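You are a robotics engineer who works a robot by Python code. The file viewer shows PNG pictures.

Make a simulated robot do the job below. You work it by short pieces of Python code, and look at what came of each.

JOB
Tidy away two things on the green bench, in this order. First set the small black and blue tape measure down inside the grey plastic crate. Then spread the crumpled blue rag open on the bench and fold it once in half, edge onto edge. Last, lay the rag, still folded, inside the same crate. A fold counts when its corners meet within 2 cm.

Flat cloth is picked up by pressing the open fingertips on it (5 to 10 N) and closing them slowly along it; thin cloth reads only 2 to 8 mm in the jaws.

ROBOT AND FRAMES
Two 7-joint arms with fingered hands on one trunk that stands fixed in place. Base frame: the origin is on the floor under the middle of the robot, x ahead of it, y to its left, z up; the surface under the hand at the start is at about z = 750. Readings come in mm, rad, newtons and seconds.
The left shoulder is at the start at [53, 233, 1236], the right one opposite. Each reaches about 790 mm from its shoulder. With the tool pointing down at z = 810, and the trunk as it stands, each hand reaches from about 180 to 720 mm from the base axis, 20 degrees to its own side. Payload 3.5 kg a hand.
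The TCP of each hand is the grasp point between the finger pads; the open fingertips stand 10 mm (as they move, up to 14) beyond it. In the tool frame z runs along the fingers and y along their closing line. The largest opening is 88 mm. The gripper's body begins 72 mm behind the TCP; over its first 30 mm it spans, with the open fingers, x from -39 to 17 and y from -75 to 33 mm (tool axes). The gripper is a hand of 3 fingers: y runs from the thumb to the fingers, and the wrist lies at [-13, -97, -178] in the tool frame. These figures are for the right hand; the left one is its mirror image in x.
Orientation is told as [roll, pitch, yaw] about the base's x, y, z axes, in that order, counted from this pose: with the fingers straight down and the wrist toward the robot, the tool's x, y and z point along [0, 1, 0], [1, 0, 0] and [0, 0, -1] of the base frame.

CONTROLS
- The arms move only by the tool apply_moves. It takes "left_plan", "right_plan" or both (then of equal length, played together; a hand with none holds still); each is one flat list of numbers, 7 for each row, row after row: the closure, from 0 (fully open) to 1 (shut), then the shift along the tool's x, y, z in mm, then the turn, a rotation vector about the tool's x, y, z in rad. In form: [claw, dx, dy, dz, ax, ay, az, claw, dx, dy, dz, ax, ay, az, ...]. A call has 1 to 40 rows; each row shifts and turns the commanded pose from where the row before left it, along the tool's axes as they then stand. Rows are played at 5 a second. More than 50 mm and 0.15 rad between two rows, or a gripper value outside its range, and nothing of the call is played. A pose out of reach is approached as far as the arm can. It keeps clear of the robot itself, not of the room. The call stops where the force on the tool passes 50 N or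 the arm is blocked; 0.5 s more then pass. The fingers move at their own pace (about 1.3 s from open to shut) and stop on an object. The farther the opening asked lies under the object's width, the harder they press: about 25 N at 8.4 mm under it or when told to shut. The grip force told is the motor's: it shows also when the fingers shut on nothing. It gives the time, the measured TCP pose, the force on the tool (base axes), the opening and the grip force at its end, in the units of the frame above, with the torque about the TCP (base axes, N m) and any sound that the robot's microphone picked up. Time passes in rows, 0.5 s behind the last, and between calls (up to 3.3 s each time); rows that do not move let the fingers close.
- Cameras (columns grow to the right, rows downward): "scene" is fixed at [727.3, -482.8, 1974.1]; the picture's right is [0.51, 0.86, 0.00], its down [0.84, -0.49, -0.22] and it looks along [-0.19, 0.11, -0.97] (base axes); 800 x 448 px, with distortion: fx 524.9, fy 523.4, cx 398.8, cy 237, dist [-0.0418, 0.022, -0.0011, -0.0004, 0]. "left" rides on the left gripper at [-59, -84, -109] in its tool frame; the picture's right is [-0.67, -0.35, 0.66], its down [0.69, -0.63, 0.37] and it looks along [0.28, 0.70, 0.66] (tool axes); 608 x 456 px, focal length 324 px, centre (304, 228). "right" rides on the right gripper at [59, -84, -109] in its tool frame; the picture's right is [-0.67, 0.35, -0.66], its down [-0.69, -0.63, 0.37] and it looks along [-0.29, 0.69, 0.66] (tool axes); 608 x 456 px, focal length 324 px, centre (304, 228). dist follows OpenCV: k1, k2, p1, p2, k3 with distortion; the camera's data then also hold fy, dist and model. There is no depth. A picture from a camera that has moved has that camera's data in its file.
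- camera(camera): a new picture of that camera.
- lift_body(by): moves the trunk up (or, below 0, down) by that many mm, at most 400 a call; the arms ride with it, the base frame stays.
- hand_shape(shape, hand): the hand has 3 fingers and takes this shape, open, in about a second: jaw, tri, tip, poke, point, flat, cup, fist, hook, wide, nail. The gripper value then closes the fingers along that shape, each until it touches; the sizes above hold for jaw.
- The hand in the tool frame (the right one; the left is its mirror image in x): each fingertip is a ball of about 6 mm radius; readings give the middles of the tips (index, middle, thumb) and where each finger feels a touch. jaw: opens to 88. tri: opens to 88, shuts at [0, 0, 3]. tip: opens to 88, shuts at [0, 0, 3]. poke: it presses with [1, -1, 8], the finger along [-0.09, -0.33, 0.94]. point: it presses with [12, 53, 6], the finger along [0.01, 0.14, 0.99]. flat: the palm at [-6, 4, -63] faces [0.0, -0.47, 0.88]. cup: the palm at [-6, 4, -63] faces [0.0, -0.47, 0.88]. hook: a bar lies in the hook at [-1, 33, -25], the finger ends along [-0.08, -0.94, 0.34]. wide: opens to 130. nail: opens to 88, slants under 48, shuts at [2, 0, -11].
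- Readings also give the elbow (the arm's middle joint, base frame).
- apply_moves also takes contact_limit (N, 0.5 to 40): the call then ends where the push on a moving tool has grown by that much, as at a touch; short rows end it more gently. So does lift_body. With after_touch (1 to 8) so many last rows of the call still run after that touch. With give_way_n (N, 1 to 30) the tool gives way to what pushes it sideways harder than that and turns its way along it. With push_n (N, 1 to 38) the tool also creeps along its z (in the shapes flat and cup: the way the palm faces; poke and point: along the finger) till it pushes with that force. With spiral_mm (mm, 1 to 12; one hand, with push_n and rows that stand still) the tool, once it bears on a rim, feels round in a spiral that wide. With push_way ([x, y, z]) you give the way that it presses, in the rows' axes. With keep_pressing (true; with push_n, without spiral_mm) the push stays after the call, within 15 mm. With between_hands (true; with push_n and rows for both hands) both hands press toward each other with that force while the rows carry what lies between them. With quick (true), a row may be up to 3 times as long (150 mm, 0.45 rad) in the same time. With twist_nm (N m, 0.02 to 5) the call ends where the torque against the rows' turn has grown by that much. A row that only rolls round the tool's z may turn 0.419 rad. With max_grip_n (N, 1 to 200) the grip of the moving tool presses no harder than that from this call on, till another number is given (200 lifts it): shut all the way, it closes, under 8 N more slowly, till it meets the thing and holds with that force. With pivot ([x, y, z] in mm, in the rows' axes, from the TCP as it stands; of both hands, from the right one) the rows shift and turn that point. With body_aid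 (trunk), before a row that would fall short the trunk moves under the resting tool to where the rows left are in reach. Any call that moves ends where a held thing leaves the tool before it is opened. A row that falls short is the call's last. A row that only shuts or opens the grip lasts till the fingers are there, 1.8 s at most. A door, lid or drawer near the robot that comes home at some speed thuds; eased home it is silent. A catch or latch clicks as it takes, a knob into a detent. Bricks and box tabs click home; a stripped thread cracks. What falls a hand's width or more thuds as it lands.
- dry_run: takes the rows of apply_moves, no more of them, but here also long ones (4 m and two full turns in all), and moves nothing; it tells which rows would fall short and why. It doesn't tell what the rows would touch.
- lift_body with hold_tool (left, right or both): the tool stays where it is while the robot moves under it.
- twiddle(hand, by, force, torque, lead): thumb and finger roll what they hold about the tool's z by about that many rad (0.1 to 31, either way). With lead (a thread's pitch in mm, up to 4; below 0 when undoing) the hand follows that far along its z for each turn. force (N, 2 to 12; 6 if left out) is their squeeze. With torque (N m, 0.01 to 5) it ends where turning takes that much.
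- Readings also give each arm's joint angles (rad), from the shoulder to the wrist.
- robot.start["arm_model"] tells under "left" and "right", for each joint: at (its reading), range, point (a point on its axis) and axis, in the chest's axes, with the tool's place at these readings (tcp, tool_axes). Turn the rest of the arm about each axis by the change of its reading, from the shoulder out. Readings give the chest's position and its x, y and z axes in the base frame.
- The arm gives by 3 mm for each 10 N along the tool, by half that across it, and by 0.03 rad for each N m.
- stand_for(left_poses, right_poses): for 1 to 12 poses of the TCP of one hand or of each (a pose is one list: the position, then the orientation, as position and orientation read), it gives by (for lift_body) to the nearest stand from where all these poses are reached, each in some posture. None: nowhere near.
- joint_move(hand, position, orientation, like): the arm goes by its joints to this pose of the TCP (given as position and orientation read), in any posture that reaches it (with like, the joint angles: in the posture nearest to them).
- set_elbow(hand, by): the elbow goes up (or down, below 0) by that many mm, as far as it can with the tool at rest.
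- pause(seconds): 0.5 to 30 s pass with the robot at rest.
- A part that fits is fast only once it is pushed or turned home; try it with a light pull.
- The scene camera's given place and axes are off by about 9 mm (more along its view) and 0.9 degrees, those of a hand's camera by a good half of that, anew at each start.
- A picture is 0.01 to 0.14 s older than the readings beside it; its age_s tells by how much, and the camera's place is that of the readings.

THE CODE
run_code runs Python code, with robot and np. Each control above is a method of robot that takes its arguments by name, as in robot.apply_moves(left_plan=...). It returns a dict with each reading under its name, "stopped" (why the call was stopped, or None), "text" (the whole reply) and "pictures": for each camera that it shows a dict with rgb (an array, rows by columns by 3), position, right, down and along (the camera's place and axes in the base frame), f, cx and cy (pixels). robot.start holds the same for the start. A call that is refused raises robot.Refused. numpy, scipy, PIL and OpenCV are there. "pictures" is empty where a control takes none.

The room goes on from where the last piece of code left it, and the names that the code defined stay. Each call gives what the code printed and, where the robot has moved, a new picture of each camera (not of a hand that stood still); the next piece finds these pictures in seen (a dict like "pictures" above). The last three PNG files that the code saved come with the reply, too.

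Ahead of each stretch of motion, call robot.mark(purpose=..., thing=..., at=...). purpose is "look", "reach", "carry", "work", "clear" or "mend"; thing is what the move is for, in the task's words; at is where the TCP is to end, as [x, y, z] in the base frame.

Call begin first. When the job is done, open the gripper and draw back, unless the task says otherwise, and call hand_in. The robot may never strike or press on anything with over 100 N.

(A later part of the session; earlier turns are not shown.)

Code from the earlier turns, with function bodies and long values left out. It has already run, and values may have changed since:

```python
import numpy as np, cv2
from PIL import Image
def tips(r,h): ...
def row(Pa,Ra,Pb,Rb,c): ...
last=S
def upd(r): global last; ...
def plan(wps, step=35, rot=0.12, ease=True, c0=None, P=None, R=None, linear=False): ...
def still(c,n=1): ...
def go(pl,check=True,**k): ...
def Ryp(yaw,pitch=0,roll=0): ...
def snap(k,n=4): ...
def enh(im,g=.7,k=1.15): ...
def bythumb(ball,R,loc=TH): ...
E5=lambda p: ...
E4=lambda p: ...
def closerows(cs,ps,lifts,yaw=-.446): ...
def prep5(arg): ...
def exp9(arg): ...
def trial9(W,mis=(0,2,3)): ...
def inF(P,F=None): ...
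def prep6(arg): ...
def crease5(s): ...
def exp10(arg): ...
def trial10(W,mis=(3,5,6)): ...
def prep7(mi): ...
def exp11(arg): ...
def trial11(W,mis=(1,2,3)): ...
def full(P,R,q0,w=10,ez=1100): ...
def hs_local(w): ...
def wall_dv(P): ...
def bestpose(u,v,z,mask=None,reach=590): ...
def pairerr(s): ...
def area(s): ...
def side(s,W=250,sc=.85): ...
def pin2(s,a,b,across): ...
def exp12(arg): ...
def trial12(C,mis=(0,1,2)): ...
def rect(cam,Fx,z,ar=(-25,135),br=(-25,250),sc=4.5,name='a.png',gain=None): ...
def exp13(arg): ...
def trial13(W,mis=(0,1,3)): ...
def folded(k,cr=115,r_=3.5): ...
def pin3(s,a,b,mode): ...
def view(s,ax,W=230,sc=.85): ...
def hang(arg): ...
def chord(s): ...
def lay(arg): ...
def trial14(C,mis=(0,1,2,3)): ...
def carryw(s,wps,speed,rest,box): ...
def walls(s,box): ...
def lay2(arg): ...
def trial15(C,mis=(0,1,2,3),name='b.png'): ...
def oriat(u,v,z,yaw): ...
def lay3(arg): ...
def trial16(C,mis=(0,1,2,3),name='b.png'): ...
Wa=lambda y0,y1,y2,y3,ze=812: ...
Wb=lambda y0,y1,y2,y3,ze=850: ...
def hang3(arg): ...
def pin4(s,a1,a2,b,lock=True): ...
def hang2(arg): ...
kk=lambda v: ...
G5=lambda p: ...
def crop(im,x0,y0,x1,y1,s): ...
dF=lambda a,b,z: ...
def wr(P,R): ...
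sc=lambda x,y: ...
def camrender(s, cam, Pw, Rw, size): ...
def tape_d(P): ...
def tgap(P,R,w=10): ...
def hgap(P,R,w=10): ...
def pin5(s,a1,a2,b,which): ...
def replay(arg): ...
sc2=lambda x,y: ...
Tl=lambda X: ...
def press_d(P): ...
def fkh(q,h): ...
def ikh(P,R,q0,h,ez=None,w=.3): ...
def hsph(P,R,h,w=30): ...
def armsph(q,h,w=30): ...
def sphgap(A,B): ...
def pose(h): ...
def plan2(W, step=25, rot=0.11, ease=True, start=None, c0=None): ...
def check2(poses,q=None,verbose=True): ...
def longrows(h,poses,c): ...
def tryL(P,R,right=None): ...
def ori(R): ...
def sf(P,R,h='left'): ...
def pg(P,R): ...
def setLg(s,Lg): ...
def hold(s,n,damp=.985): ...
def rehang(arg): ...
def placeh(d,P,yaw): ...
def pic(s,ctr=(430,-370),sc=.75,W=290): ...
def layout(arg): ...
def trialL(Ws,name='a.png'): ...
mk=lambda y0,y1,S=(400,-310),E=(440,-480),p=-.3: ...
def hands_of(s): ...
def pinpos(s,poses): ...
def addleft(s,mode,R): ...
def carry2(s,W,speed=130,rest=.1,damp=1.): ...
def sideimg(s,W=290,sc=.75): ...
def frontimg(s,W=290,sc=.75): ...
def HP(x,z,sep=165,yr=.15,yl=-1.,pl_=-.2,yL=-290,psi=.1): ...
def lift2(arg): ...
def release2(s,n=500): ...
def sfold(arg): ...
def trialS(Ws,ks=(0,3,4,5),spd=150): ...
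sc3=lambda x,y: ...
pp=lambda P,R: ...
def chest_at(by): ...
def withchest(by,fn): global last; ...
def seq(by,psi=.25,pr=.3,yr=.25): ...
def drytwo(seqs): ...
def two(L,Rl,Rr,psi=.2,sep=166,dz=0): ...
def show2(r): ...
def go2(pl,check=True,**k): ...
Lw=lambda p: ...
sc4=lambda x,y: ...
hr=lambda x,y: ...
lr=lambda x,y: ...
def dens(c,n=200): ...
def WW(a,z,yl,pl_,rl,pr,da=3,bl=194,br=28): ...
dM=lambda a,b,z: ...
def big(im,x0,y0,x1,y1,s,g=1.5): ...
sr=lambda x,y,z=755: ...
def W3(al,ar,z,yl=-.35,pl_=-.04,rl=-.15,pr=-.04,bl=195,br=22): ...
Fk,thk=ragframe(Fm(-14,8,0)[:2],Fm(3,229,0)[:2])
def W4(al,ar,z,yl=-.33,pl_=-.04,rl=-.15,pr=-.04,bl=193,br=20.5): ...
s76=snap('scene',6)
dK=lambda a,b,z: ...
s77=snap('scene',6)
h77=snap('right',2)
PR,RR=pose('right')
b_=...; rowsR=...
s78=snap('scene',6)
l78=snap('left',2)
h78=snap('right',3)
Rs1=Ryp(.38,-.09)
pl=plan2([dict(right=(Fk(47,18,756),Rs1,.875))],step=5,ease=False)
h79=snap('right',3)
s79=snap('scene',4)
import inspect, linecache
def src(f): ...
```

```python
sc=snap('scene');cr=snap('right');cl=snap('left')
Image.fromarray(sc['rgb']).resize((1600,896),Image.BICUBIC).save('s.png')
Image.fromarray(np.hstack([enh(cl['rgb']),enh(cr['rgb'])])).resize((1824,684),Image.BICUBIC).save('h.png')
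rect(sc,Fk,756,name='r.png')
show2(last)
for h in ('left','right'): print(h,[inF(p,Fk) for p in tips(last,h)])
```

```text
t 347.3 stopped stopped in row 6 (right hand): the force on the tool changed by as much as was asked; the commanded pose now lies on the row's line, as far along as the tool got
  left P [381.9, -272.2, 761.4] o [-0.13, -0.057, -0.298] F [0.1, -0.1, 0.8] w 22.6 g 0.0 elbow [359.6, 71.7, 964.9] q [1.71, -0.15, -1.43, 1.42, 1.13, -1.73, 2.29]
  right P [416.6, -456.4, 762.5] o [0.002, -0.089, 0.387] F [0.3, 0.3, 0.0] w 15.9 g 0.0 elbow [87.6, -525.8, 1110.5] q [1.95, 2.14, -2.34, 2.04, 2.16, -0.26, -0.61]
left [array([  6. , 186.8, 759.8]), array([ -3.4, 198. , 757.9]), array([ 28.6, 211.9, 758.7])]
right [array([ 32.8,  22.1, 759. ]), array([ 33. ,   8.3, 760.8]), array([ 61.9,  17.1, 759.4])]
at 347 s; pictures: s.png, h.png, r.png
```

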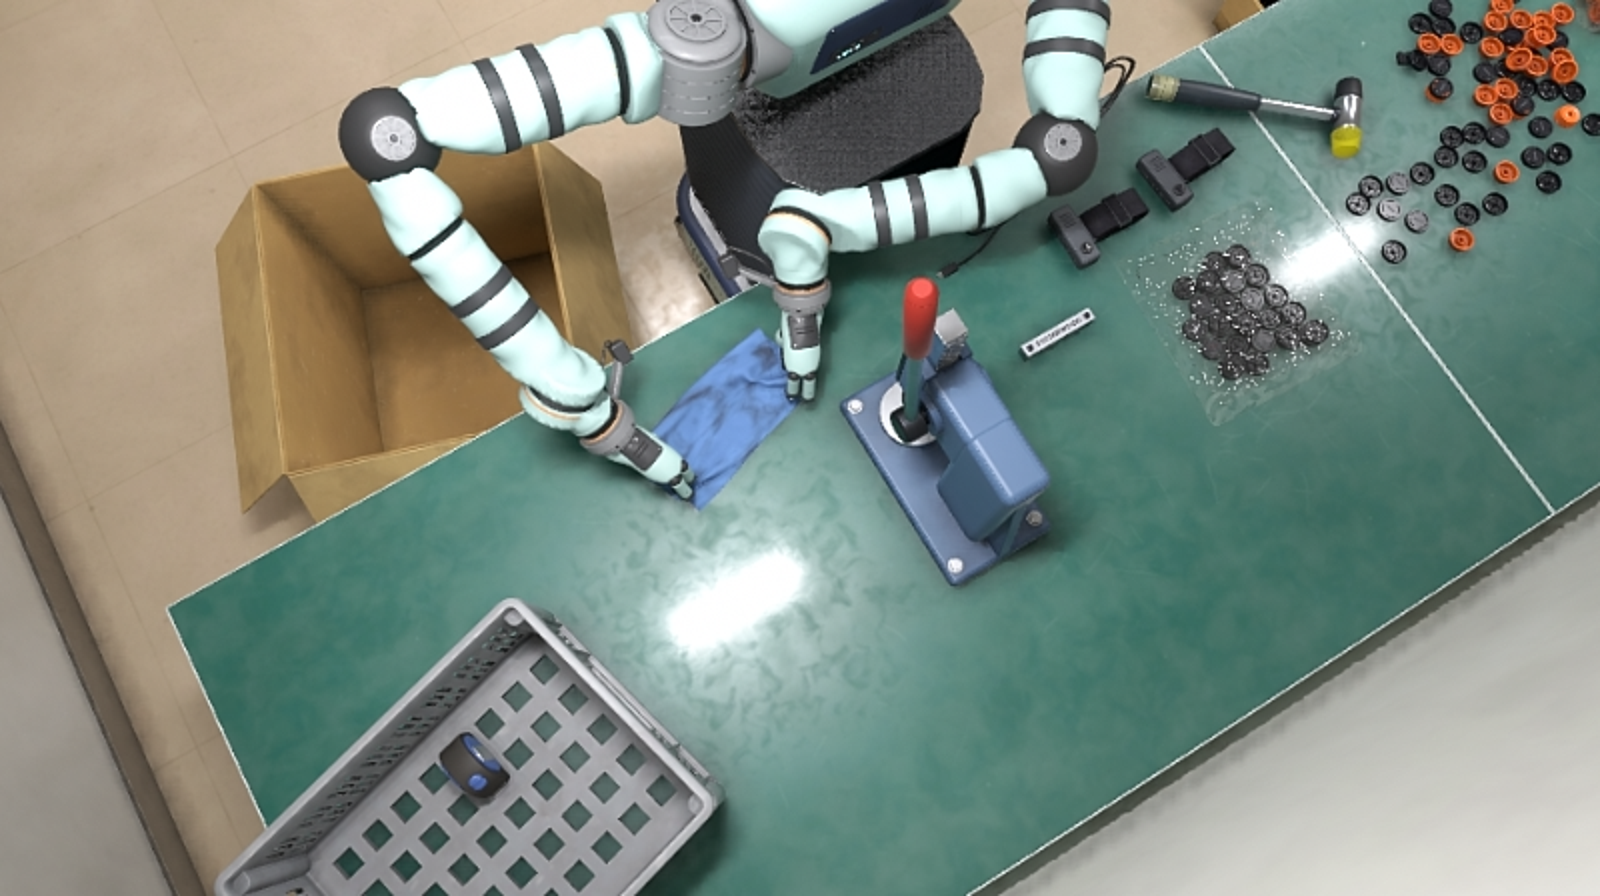

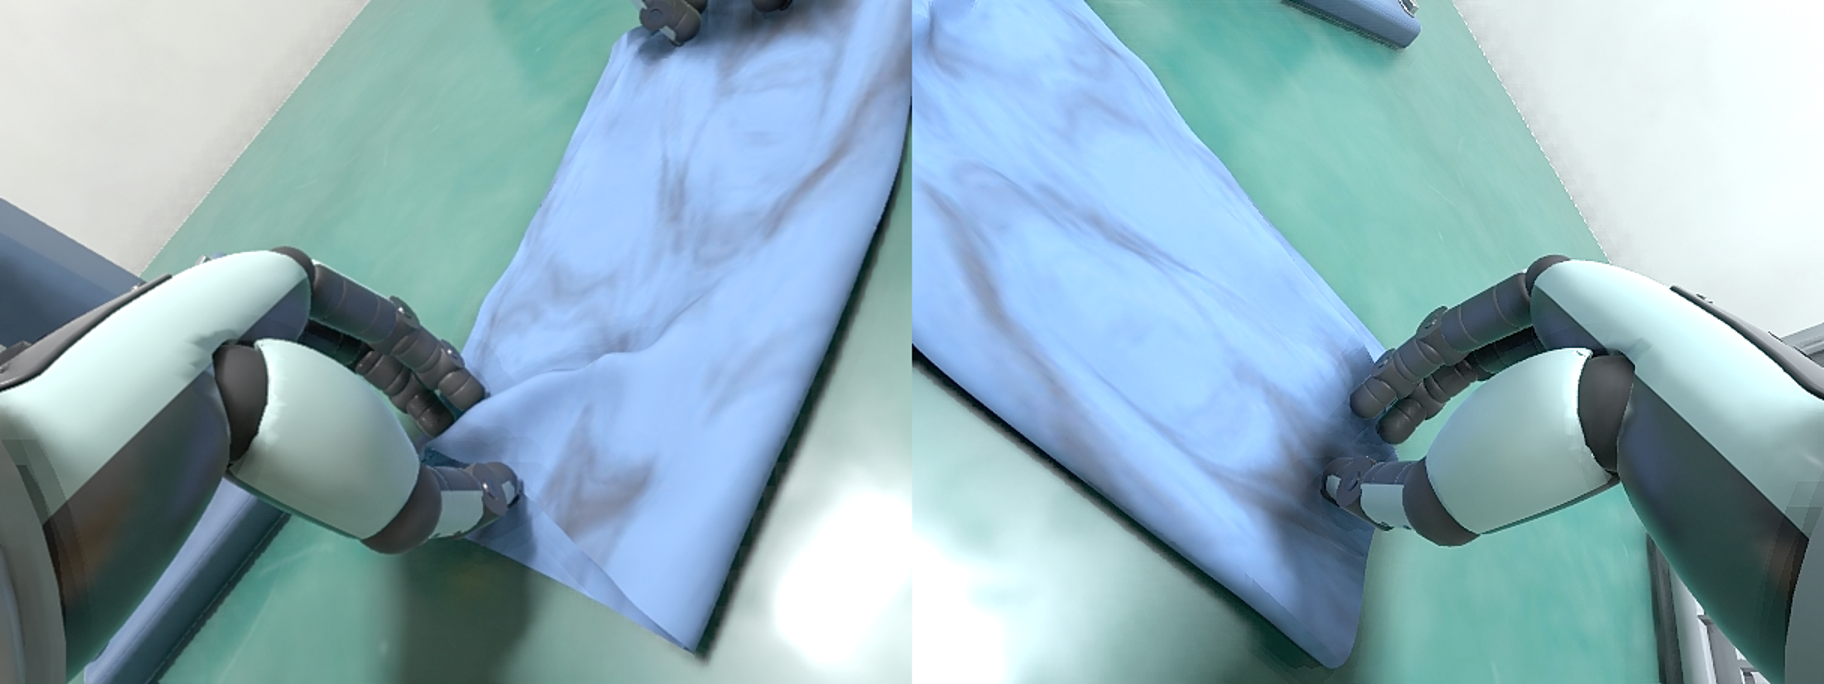

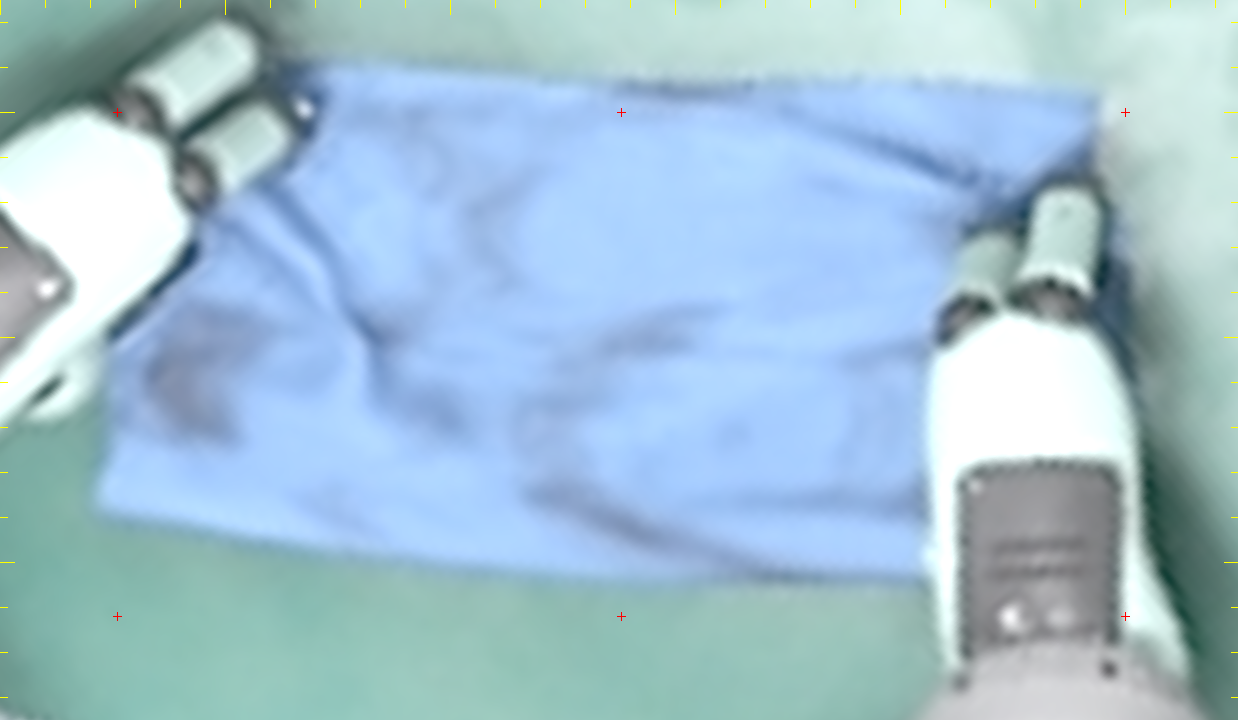

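```python
ks=sorted([int(k[4:]) for k in linecache.cache if k.startswith('code') and k[4:].isdigit()])
print(ks[-5:])
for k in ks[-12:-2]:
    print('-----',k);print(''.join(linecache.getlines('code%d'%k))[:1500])
Image.fromarray(big(cr['rgb'],220,180,400,456,4,1.3)).save('a.png')
Image.fromarray(big(cl['rgb'],240,200,480,456,4,1.3)).save('b.png')
```

```text
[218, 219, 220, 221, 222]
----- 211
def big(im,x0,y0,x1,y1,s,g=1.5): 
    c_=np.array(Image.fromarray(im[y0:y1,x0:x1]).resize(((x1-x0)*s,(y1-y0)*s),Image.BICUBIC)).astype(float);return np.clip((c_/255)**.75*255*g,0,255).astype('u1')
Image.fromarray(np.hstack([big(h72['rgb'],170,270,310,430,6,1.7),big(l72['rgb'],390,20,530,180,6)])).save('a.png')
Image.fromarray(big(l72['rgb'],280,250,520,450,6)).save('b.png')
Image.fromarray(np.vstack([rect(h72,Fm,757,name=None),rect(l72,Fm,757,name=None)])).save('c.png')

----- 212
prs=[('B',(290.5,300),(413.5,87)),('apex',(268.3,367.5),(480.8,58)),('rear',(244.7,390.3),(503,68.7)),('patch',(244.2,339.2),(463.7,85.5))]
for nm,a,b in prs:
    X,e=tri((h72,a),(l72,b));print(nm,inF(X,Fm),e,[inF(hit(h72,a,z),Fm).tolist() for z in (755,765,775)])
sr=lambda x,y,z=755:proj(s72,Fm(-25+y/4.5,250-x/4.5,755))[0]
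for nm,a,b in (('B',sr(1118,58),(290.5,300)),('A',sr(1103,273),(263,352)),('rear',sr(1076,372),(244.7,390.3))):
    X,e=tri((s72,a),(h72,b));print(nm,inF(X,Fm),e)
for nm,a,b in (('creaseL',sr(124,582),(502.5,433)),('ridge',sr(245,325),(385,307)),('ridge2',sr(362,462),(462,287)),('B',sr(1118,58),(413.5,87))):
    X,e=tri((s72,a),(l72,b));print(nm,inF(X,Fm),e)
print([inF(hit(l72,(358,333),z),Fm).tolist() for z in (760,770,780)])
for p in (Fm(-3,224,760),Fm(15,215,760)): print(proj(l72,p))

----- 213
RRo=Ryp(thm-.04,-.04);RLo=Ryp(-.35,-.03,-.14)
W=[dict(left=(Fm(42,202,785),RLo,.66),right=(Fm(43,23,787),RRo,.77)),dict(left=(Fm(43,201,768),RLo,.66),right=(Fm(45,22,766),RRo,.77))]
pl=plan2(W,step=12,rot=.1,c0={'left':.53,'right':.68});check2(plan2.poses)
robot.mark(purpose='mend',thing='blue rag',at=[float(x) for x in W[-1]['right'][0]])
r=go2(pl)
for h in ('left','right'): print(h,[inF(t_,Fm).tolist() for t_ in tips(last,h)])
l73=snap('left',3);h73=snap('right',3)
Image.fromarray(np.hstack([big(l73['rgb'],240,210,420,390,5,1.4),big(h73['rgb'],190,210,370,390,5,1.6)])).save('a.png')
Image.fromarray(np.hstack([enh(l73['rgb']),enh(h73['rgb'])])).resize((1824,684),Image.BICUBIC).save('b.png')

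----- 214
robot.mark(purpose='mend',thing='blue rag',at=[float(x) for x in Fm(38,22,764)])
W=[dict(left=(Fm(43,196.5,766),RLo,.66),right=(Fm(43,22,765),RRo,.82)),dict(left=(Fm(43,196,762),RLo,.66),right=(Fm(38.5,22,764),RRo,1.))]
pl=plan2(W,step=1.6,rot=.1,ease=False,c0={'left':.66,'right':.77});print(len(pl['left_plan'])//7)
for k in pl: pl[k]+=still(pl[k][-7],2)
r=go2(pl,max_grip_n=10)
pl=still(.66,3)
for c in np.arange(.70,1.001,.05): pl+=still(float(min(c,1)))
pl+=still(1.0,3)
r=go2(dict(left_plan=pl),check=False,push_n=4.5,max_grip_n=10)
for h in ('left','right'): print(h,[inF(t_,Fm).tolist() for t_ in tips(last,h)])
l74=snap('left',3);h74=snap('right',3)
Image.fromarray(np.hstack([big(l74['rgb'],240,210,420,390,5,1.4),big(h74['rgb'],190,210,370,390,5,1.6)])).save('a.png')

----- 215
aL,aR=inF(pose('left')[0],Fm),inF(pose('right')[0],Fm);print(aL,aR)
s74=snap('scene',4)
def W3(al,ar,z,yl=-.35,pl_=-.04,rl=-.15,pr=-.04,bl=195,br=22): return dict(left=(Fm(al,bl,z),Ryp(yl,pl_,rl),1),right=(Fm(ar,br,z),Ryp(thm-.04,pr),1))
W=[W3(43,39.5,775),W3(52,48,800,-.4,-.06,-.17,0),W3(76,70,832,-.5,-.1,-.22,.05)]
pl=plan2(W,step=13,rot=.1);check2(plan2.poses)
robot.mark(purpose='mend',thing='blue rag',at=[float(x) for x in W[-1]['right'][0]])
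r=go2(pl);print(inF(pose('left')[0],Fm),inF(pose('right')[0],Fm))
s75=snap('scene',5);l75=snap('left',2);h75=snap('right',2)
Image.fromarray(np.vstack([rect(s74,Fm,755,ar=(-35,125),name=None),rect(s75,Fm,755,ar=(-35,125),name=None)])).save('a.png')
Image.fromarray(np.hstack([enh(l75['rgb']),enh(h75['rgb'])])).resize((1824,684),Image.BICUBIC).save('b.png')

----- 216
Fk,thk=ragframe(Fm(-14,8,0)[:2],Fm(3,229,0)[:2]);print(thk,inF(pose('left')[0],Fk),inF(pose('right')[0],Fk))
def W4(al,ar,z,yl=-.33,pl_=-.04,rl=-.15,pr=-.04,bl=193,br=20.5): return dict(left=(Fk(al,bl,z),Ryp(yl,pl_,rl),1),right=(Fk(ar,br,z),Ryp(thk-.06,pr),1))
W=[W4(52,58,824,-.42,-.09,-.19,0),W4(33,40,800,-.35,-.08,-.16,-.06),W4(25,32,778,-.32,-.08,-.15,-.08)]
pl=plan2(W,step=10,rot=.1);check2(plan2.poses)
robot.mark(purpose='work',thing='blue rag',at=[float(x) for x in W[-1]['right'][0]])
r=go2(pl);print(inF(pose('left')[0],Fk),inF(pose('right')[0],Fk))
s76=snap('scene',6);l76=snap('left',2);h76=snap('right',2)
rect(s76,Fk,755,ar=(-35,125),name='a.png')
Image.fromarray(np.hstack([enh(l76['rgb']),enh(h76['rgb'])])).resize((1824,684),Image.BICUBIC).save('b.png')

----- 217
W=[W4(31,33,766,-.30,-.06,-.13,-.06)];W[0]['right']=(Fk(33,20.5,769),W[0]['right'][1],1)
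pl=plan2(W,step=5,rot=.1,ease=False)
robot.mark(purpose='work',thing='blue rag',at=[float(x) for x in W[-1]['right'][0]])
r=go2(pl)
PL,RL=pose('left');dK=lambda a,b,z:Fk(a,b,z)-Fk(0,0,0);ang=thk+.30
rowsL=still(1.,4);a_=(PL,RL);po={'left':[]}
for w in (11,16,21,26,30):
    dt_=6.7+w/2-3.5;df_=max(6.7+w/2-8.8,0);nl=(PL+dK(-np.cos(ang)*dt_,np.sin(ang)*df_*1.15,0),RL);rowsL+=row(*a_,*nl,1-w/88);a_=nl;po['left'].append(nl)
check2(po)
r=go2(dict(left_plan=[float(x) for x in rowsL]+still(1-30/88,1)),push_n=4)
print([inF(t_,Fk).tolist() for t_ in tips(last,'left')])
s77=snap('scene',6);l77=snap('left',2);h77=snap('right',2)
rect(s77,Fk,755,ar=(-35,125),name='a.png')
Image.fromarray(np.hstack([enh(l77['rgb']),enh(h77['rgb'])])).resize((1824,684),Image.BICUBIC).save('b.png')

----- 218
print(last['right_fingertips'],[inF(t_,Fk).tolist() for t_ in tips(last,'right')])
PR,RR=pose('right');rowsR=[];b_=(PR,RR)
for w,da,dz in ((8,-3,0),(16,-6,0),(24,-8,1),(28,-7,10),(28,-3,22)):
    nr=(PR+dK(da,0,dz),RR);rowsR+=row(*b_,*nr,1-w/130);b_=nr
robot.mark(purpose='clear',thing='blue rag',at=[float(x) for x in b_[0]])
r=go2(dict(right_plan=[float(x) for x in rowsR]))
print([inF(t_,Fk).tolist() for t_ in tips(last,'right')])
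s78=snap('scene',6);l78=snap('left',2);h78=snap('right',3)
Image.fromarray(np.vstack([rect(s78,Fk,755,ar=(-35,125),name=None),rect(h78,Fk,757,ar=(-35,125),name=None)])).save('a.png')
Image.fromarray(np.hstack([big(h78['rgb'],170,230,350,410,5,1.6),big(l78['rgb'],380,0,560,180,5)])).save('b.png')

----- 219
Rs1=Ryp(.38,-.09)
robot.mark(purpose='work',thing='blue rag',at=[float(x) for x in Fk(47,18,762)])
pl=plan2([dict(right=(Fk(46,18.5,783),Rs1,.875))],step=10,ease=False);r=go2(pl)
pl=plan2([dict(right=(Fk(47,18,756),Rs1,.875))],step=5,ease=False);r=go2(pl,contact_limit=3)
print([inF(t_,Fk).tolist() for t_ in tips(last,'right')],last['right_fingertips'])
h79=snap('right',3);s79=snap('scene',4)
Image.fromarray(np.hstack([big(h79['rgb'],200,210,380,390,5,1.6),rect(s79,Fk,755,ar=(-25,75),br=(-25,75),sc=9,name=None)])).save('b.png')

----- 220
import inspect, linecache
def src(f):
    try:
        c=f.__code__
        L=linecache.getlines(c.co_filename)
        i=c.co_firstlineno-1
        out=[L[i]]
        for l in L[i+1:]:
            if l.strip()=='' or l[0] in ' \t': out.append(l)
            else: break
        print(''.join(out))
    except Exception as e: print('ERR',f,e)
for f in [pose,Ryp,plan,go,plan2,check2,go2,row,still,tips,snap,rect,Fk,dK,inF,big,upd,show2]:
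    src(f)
at 347 s; pictures: a.png, b.png
```

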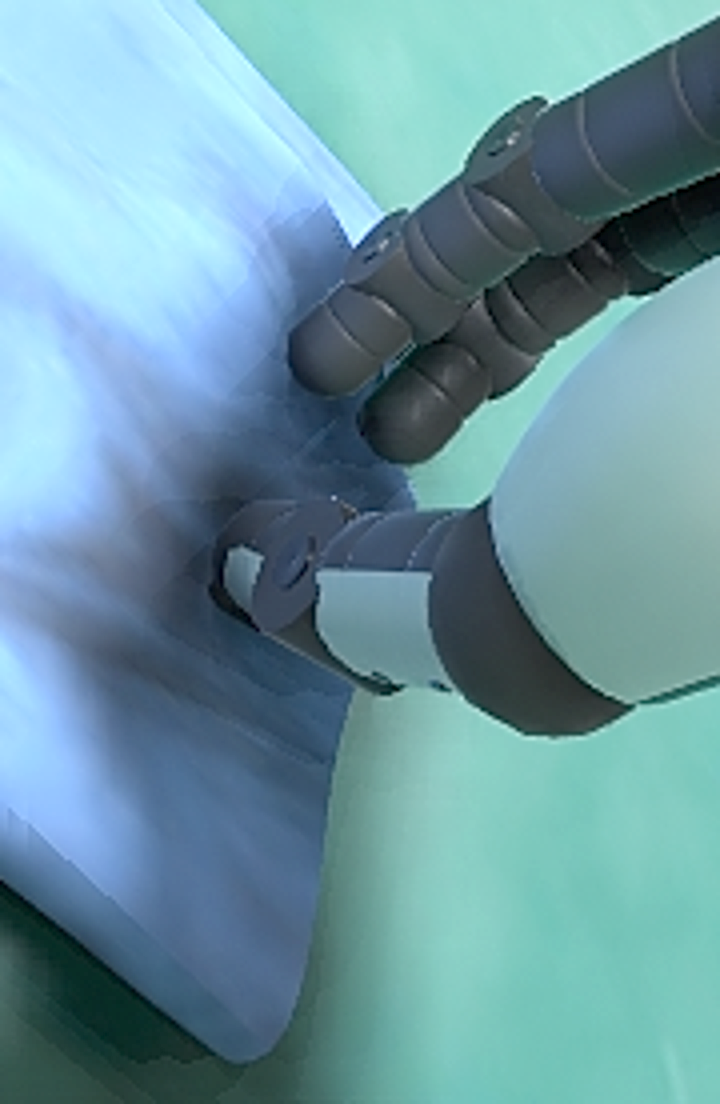

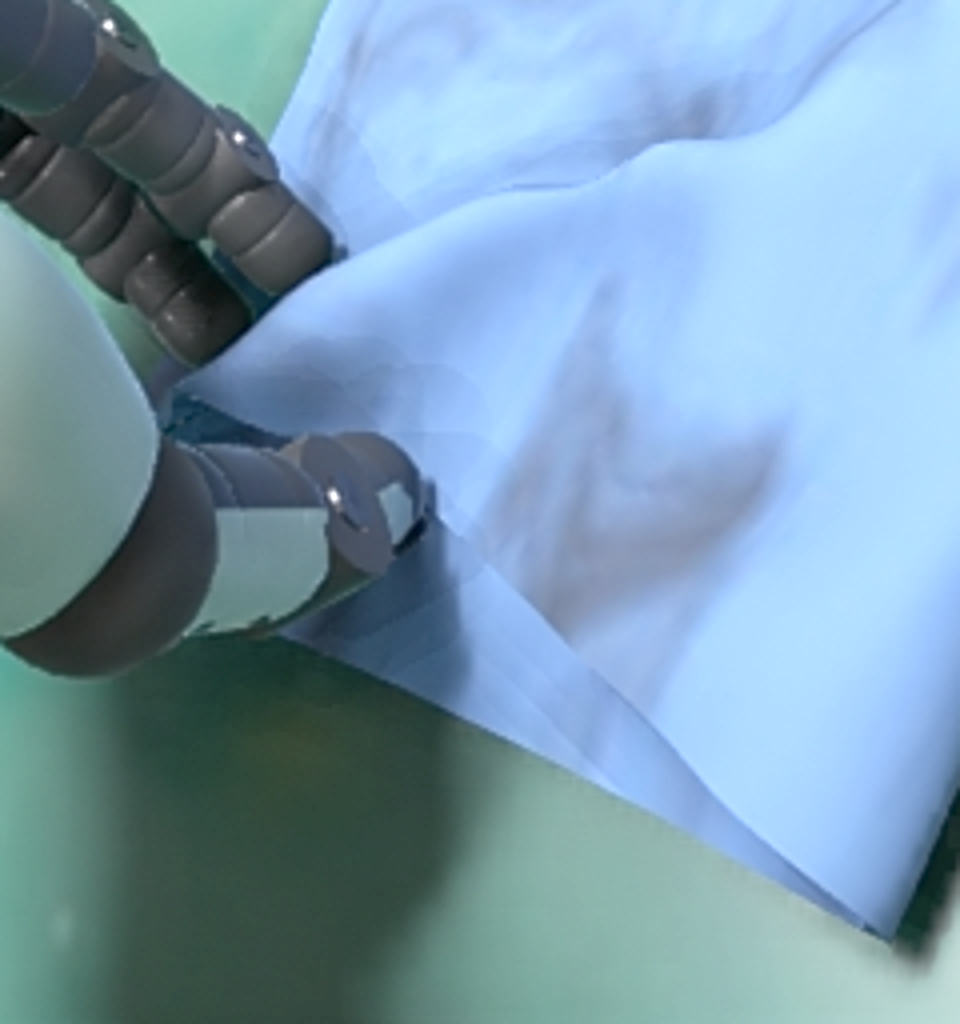

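```python
PR,RR=pose('right');rowsR=still(.875,4);b_=(PR,RR)
yh=RR[:,1].copy();yh[2]=0;yh/=np.linalg.norm(yh)
for w in (20,24,28,32,36):
    nr=(PR+yh*(w-16.2)/2,RR);rowsR+=row(*b_,*nr,1-w/130);b_=nr
rowsR+=still(1-36/130,2)
robot.mark(purpose='work',thing='blue rag',at=[float(x) for x in b_[0]])
r=go2(dict(right_plan=[float(x) for x in rowsR]),push_n=4.5)
print([inF(t_,Fk).tolist() for t_ in tips(last,'right')],last['right_fingertips'])
h80=snap('right',3);s80=snap('scene',5);l80=snap('left',3)
Image.fromarray(np.hstack([big(h80['rgb'],200,190,380,370,5,1.4),rect(s80,Fk,755,ar=(-25,75),br=(-25,75),sc=9,name=None)])).save('a.png')
Image.fromarray(np.hstack([enh(l80['rgb']),enh(h80['rgb'])])).resize((1824,684),Image.BICUBIC).save('b.png')
rect(s80,Fk,755,name='c.png')
```

```text
t 350.0 stopped None
  left P [380.8, -271.1, 762.2] o [-0.13, -0.061, -0.299] F [-0.5, -0.6, 1.6] w 22.5 g 0.6 elbow [360.9, 72.0, 966.5] q [1.71, -0.15, -1.43, 1.42, 1.13, -1.73, 2.29]
  right P [424.9, -452.0, 763.9] o [0.002, -0.087, 0.387] F [0.0, -0.5, 4.5] w 37.9 g 7.4 elbow [98.6, -527.2, 1112.3] q [1.93, 2.1, -2.32, 2.03, 2.14, -0.24, -0.57]
[[14.9, 23.8, 762.3], [13.8, 10.0, 762.6], [64.8, 16.8, 759.0]] [[5.3, 23.1, 3.6], [-8.6, 23.8, 3.4], [-0.2, -27.1, 2.6]]
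at 350 s; pictures: scene, right, a.png, b.png, c.png
```

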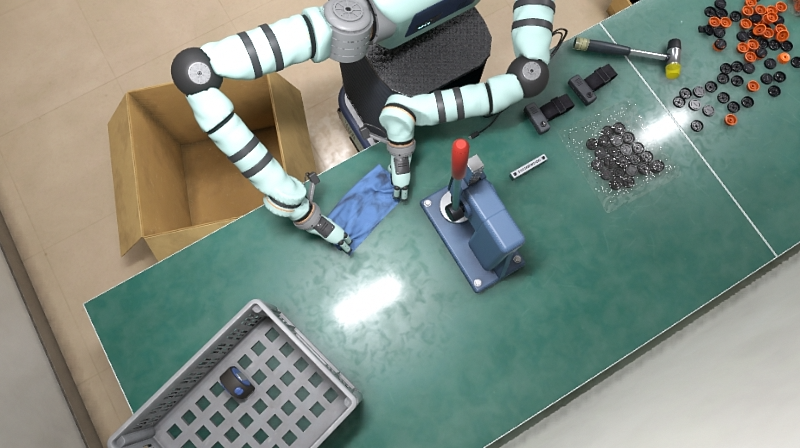

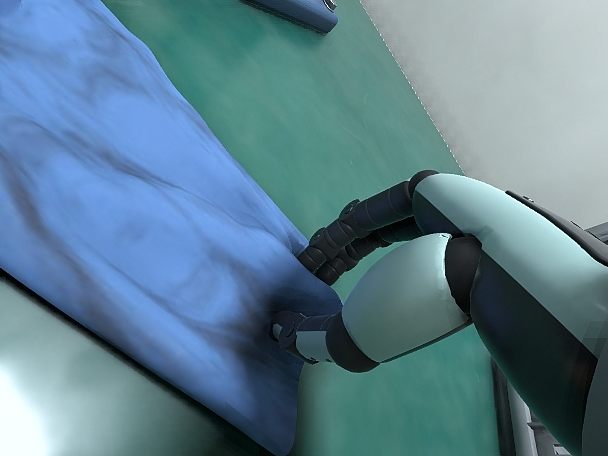

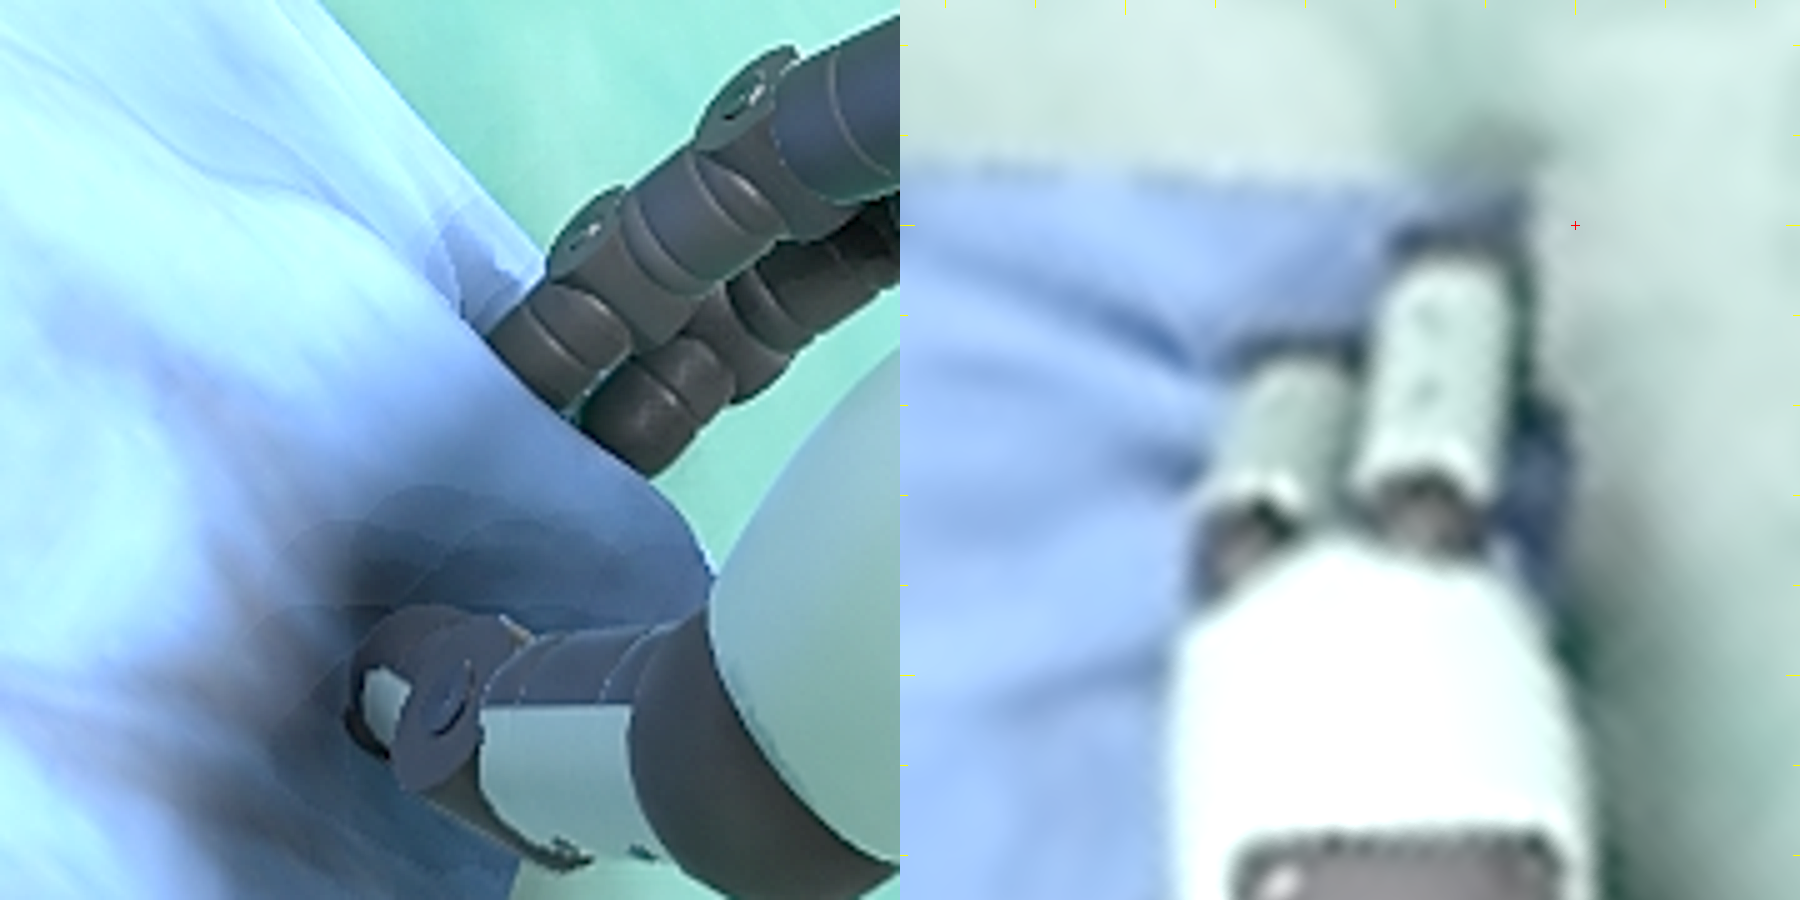

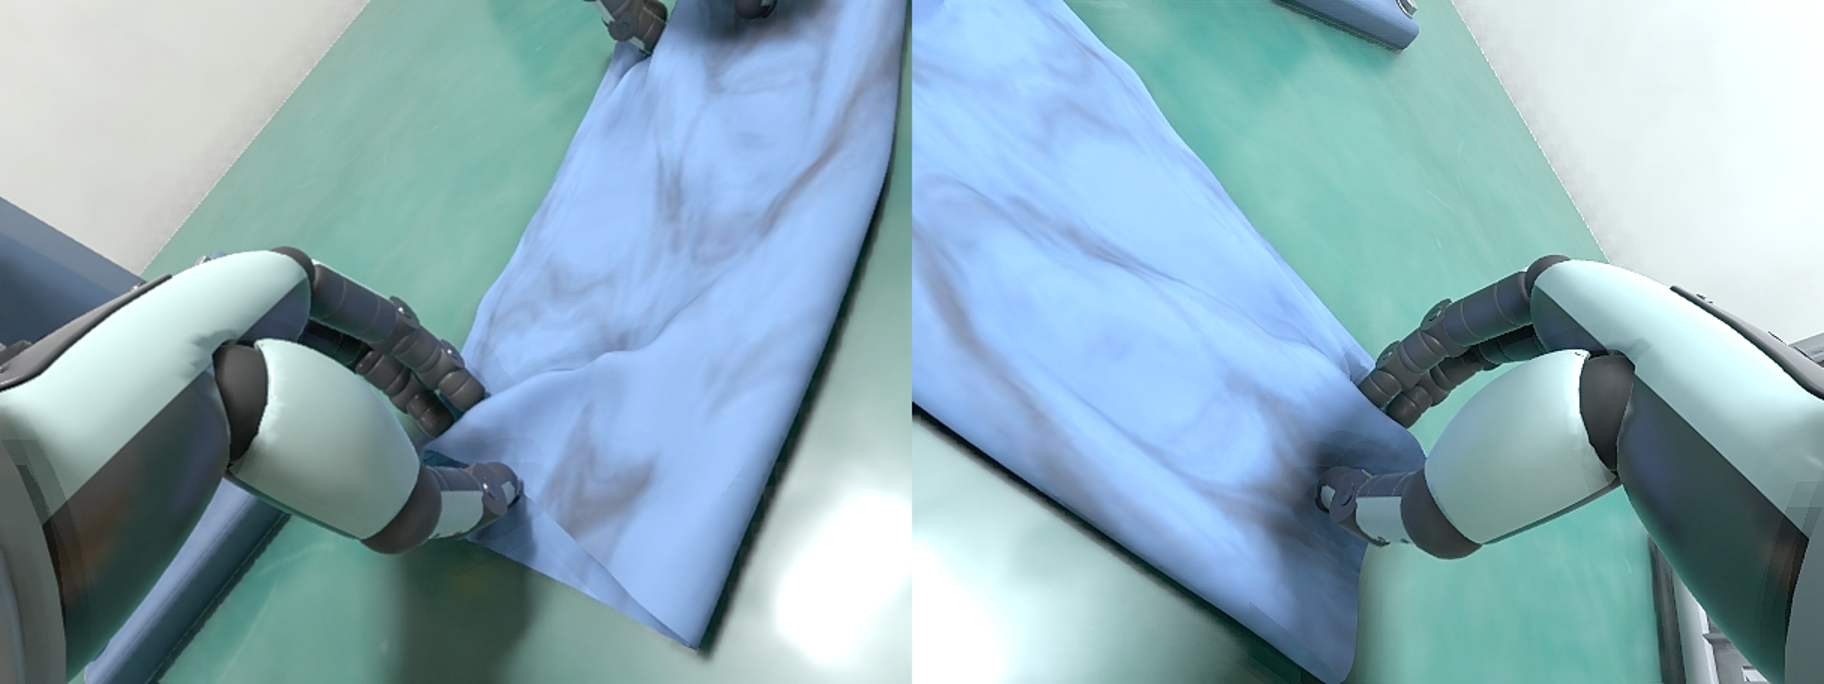

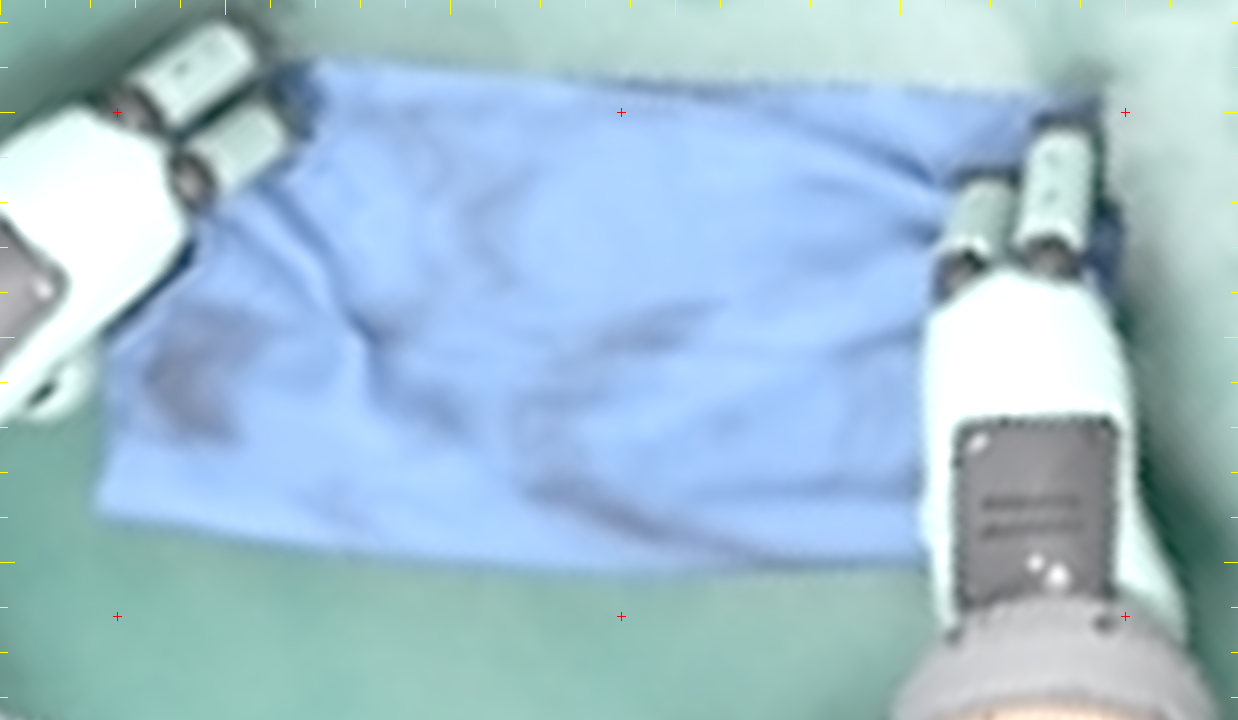

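```python
l80=snap('left',8)
Image.fromarray(np.hstack([big(l78['rgb'],385,0,525,110,6,1.3),big(l80['rgb'],385,0,525,110,6,1.3)])).save('a.png')
Image.fromarray(np.hstack([big(h78['rgb'],190,250,350,410,5,1.6),big(h77['rgb'],220,220,380,380,5,1.6)])).save('b.png')
Image.fromarray(np.hstack([rect(s,Fk,755,ar=(-25,115),br=(-25,75),sc=6,name=None) for s in (s76,s77,s78)])).save('c.png')
```

```text
at 350 s; pictures: a.png, b.png, c.png
```

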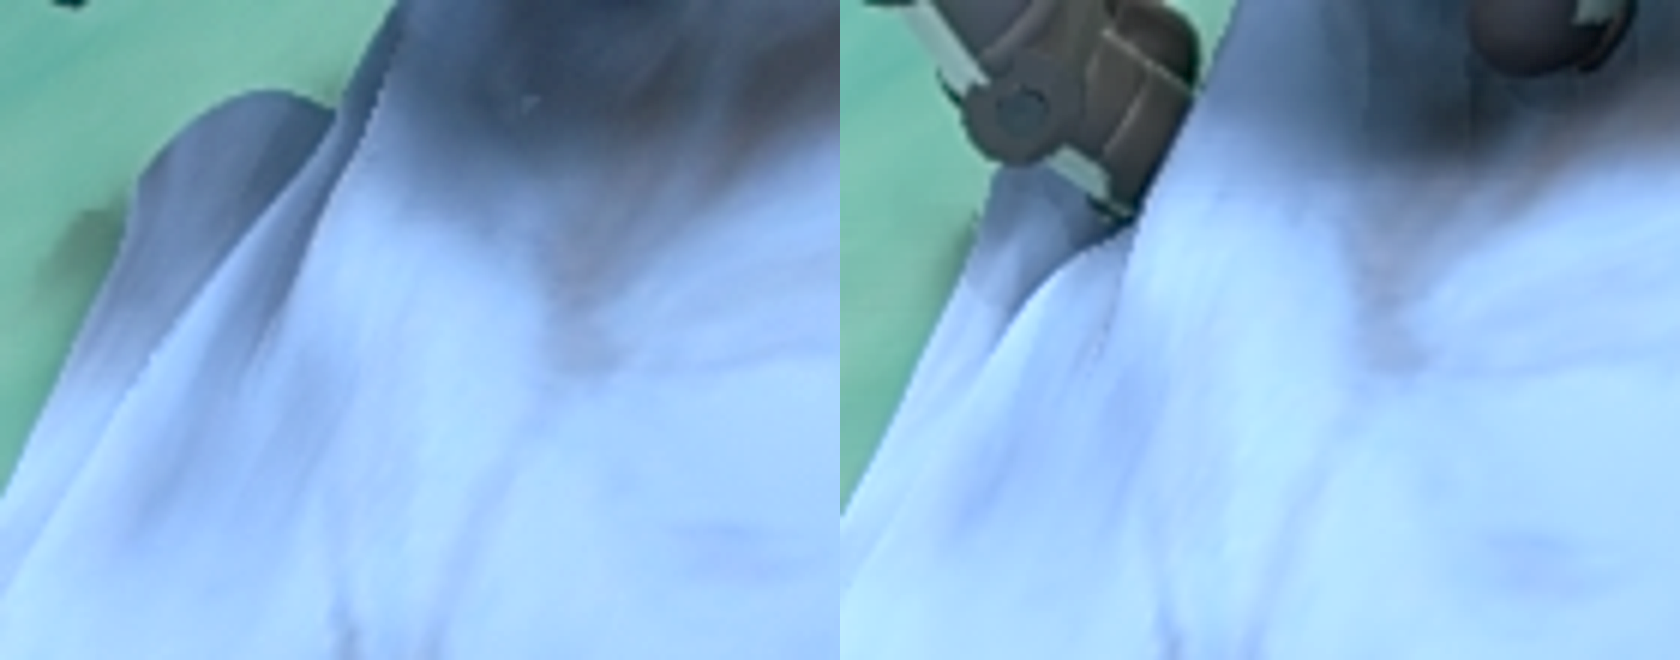

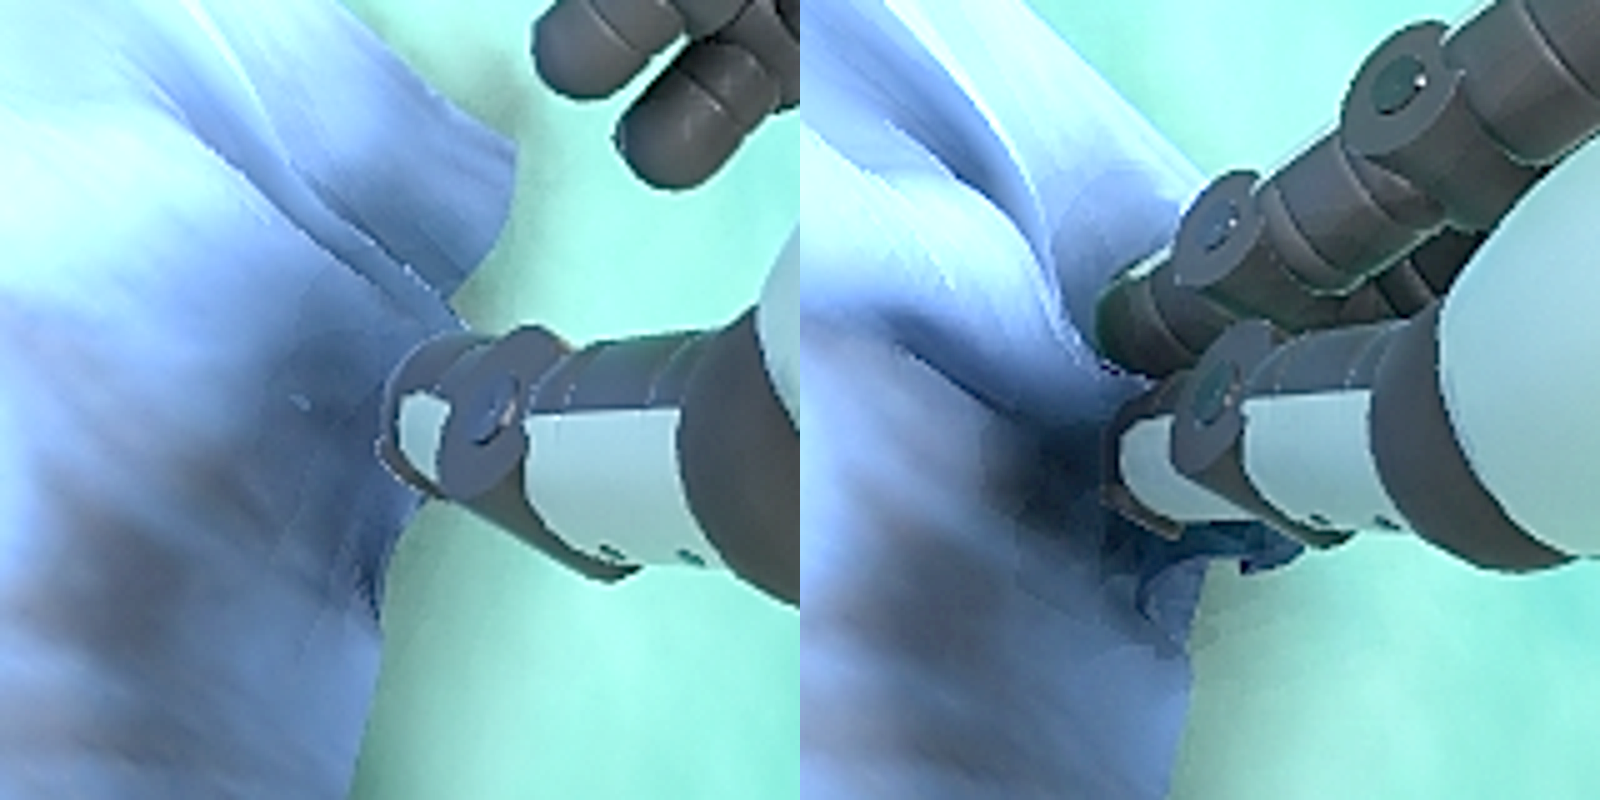

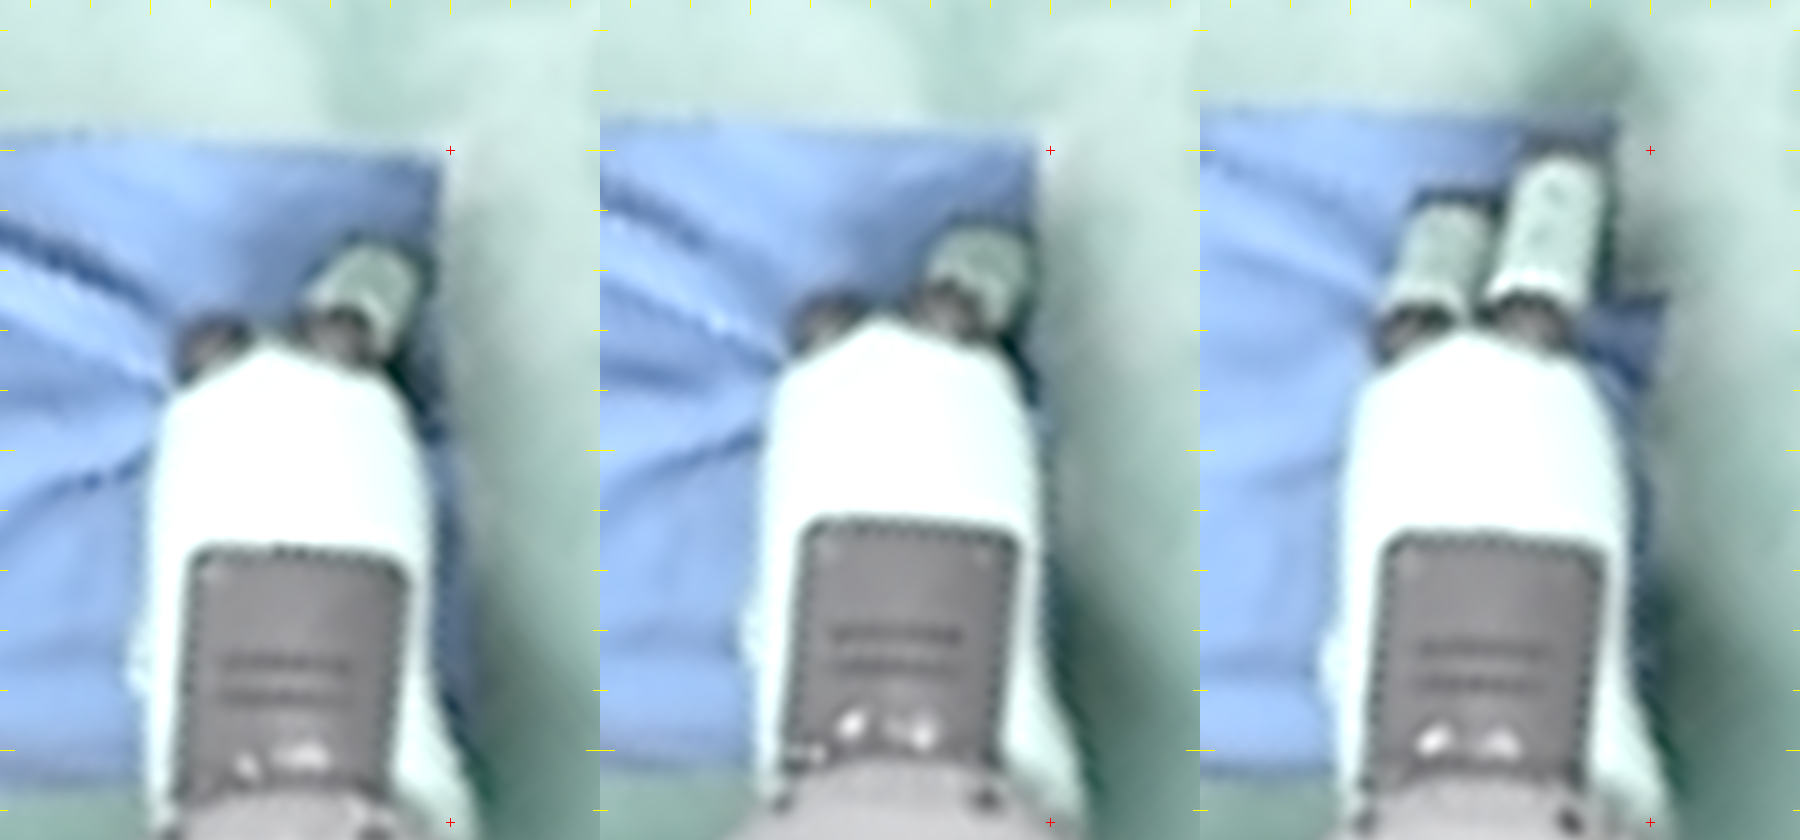

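```python
PR,RR=pose('right');PL,RL=pose('left')
W=[dict(left=(PL+dK(0,0,14),RL,.62),right=(PR+dK(0,0,16),RR,.70)),
   dict(left=(PL+dK(14,0,34),Ryp(-.36,-.06,-.15),.62),right=(PR+dK(10,0,32),Ryp(.37,-.05),.68)),
   dict(left=(PL+dK(52,0,44),Ryp(-.45,-.08,-.18),.62),right=(PR+dK(36,1,38),Ryp(.36,0),.62))]
pl=plan2(W,step=14,rot=.1,c0={'left':.66,'right':.72});check2(plan2.poses)
robot.mark(purpose='clear',thing='blue rag',at=[float(x) for x in W[-1]['right'][0]])
r=go2(pl)
h81=snap('right',4);s81=snap('scene',8);l81=snap('left',4)
rect(s81,Fk,755,ar=(-35,125),name='a.png')
Image.fromarray(np.hstack([enh(l81['rgb']),enh(h81['rgb'])])).resize((1824,684),Image.BICUBIC).save('b.png')
```

```text
ik,Lpress,Robst,LR [(0, 27, 154, 104), (0, 32, 154, 105), (0, 43, 156, 98), (0, 54, 157, 89), (0, 66, 159, 80), (0, 81, 162, 70), (0, 89, 163, 64)] 
 elbows {'left': [362.0, 64.0, 981.0], 'right': [53.0, -520.0, 1118.0]} {'left': [1.77, -0.16, -1.36, 1.55, 1.15, -1.74, 2.26], 'right': [1.83, 2.26, -2.08, 2.11, 2.02, -0.51, -0.29]}
t 352.4 stopped None
  left P [332.4, -290.7, 806.2] o [-0.179, -0.08, -0.447] F [1.1, -0.5, -0.1] w 34.7 g 0.1 elbow [363.5, 62.2, 1008.2] q [1.86, -0.14, -1.42, 1.56, 1.2, -1.67, 2.31]
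  right P [392.2, -464.6, 800.5] o [0.002, -0.006, 0.353] F [0.2, 0.2, 1.1] w 48.1 g 0.0 elbow [51.2, -517.1, 1123.7] q [1.78, 2.26, -2.04, 2.13, 2.02, -0.49, -0.29]
at 352 s; pictures: scene, right, left, a.png, b.png
```

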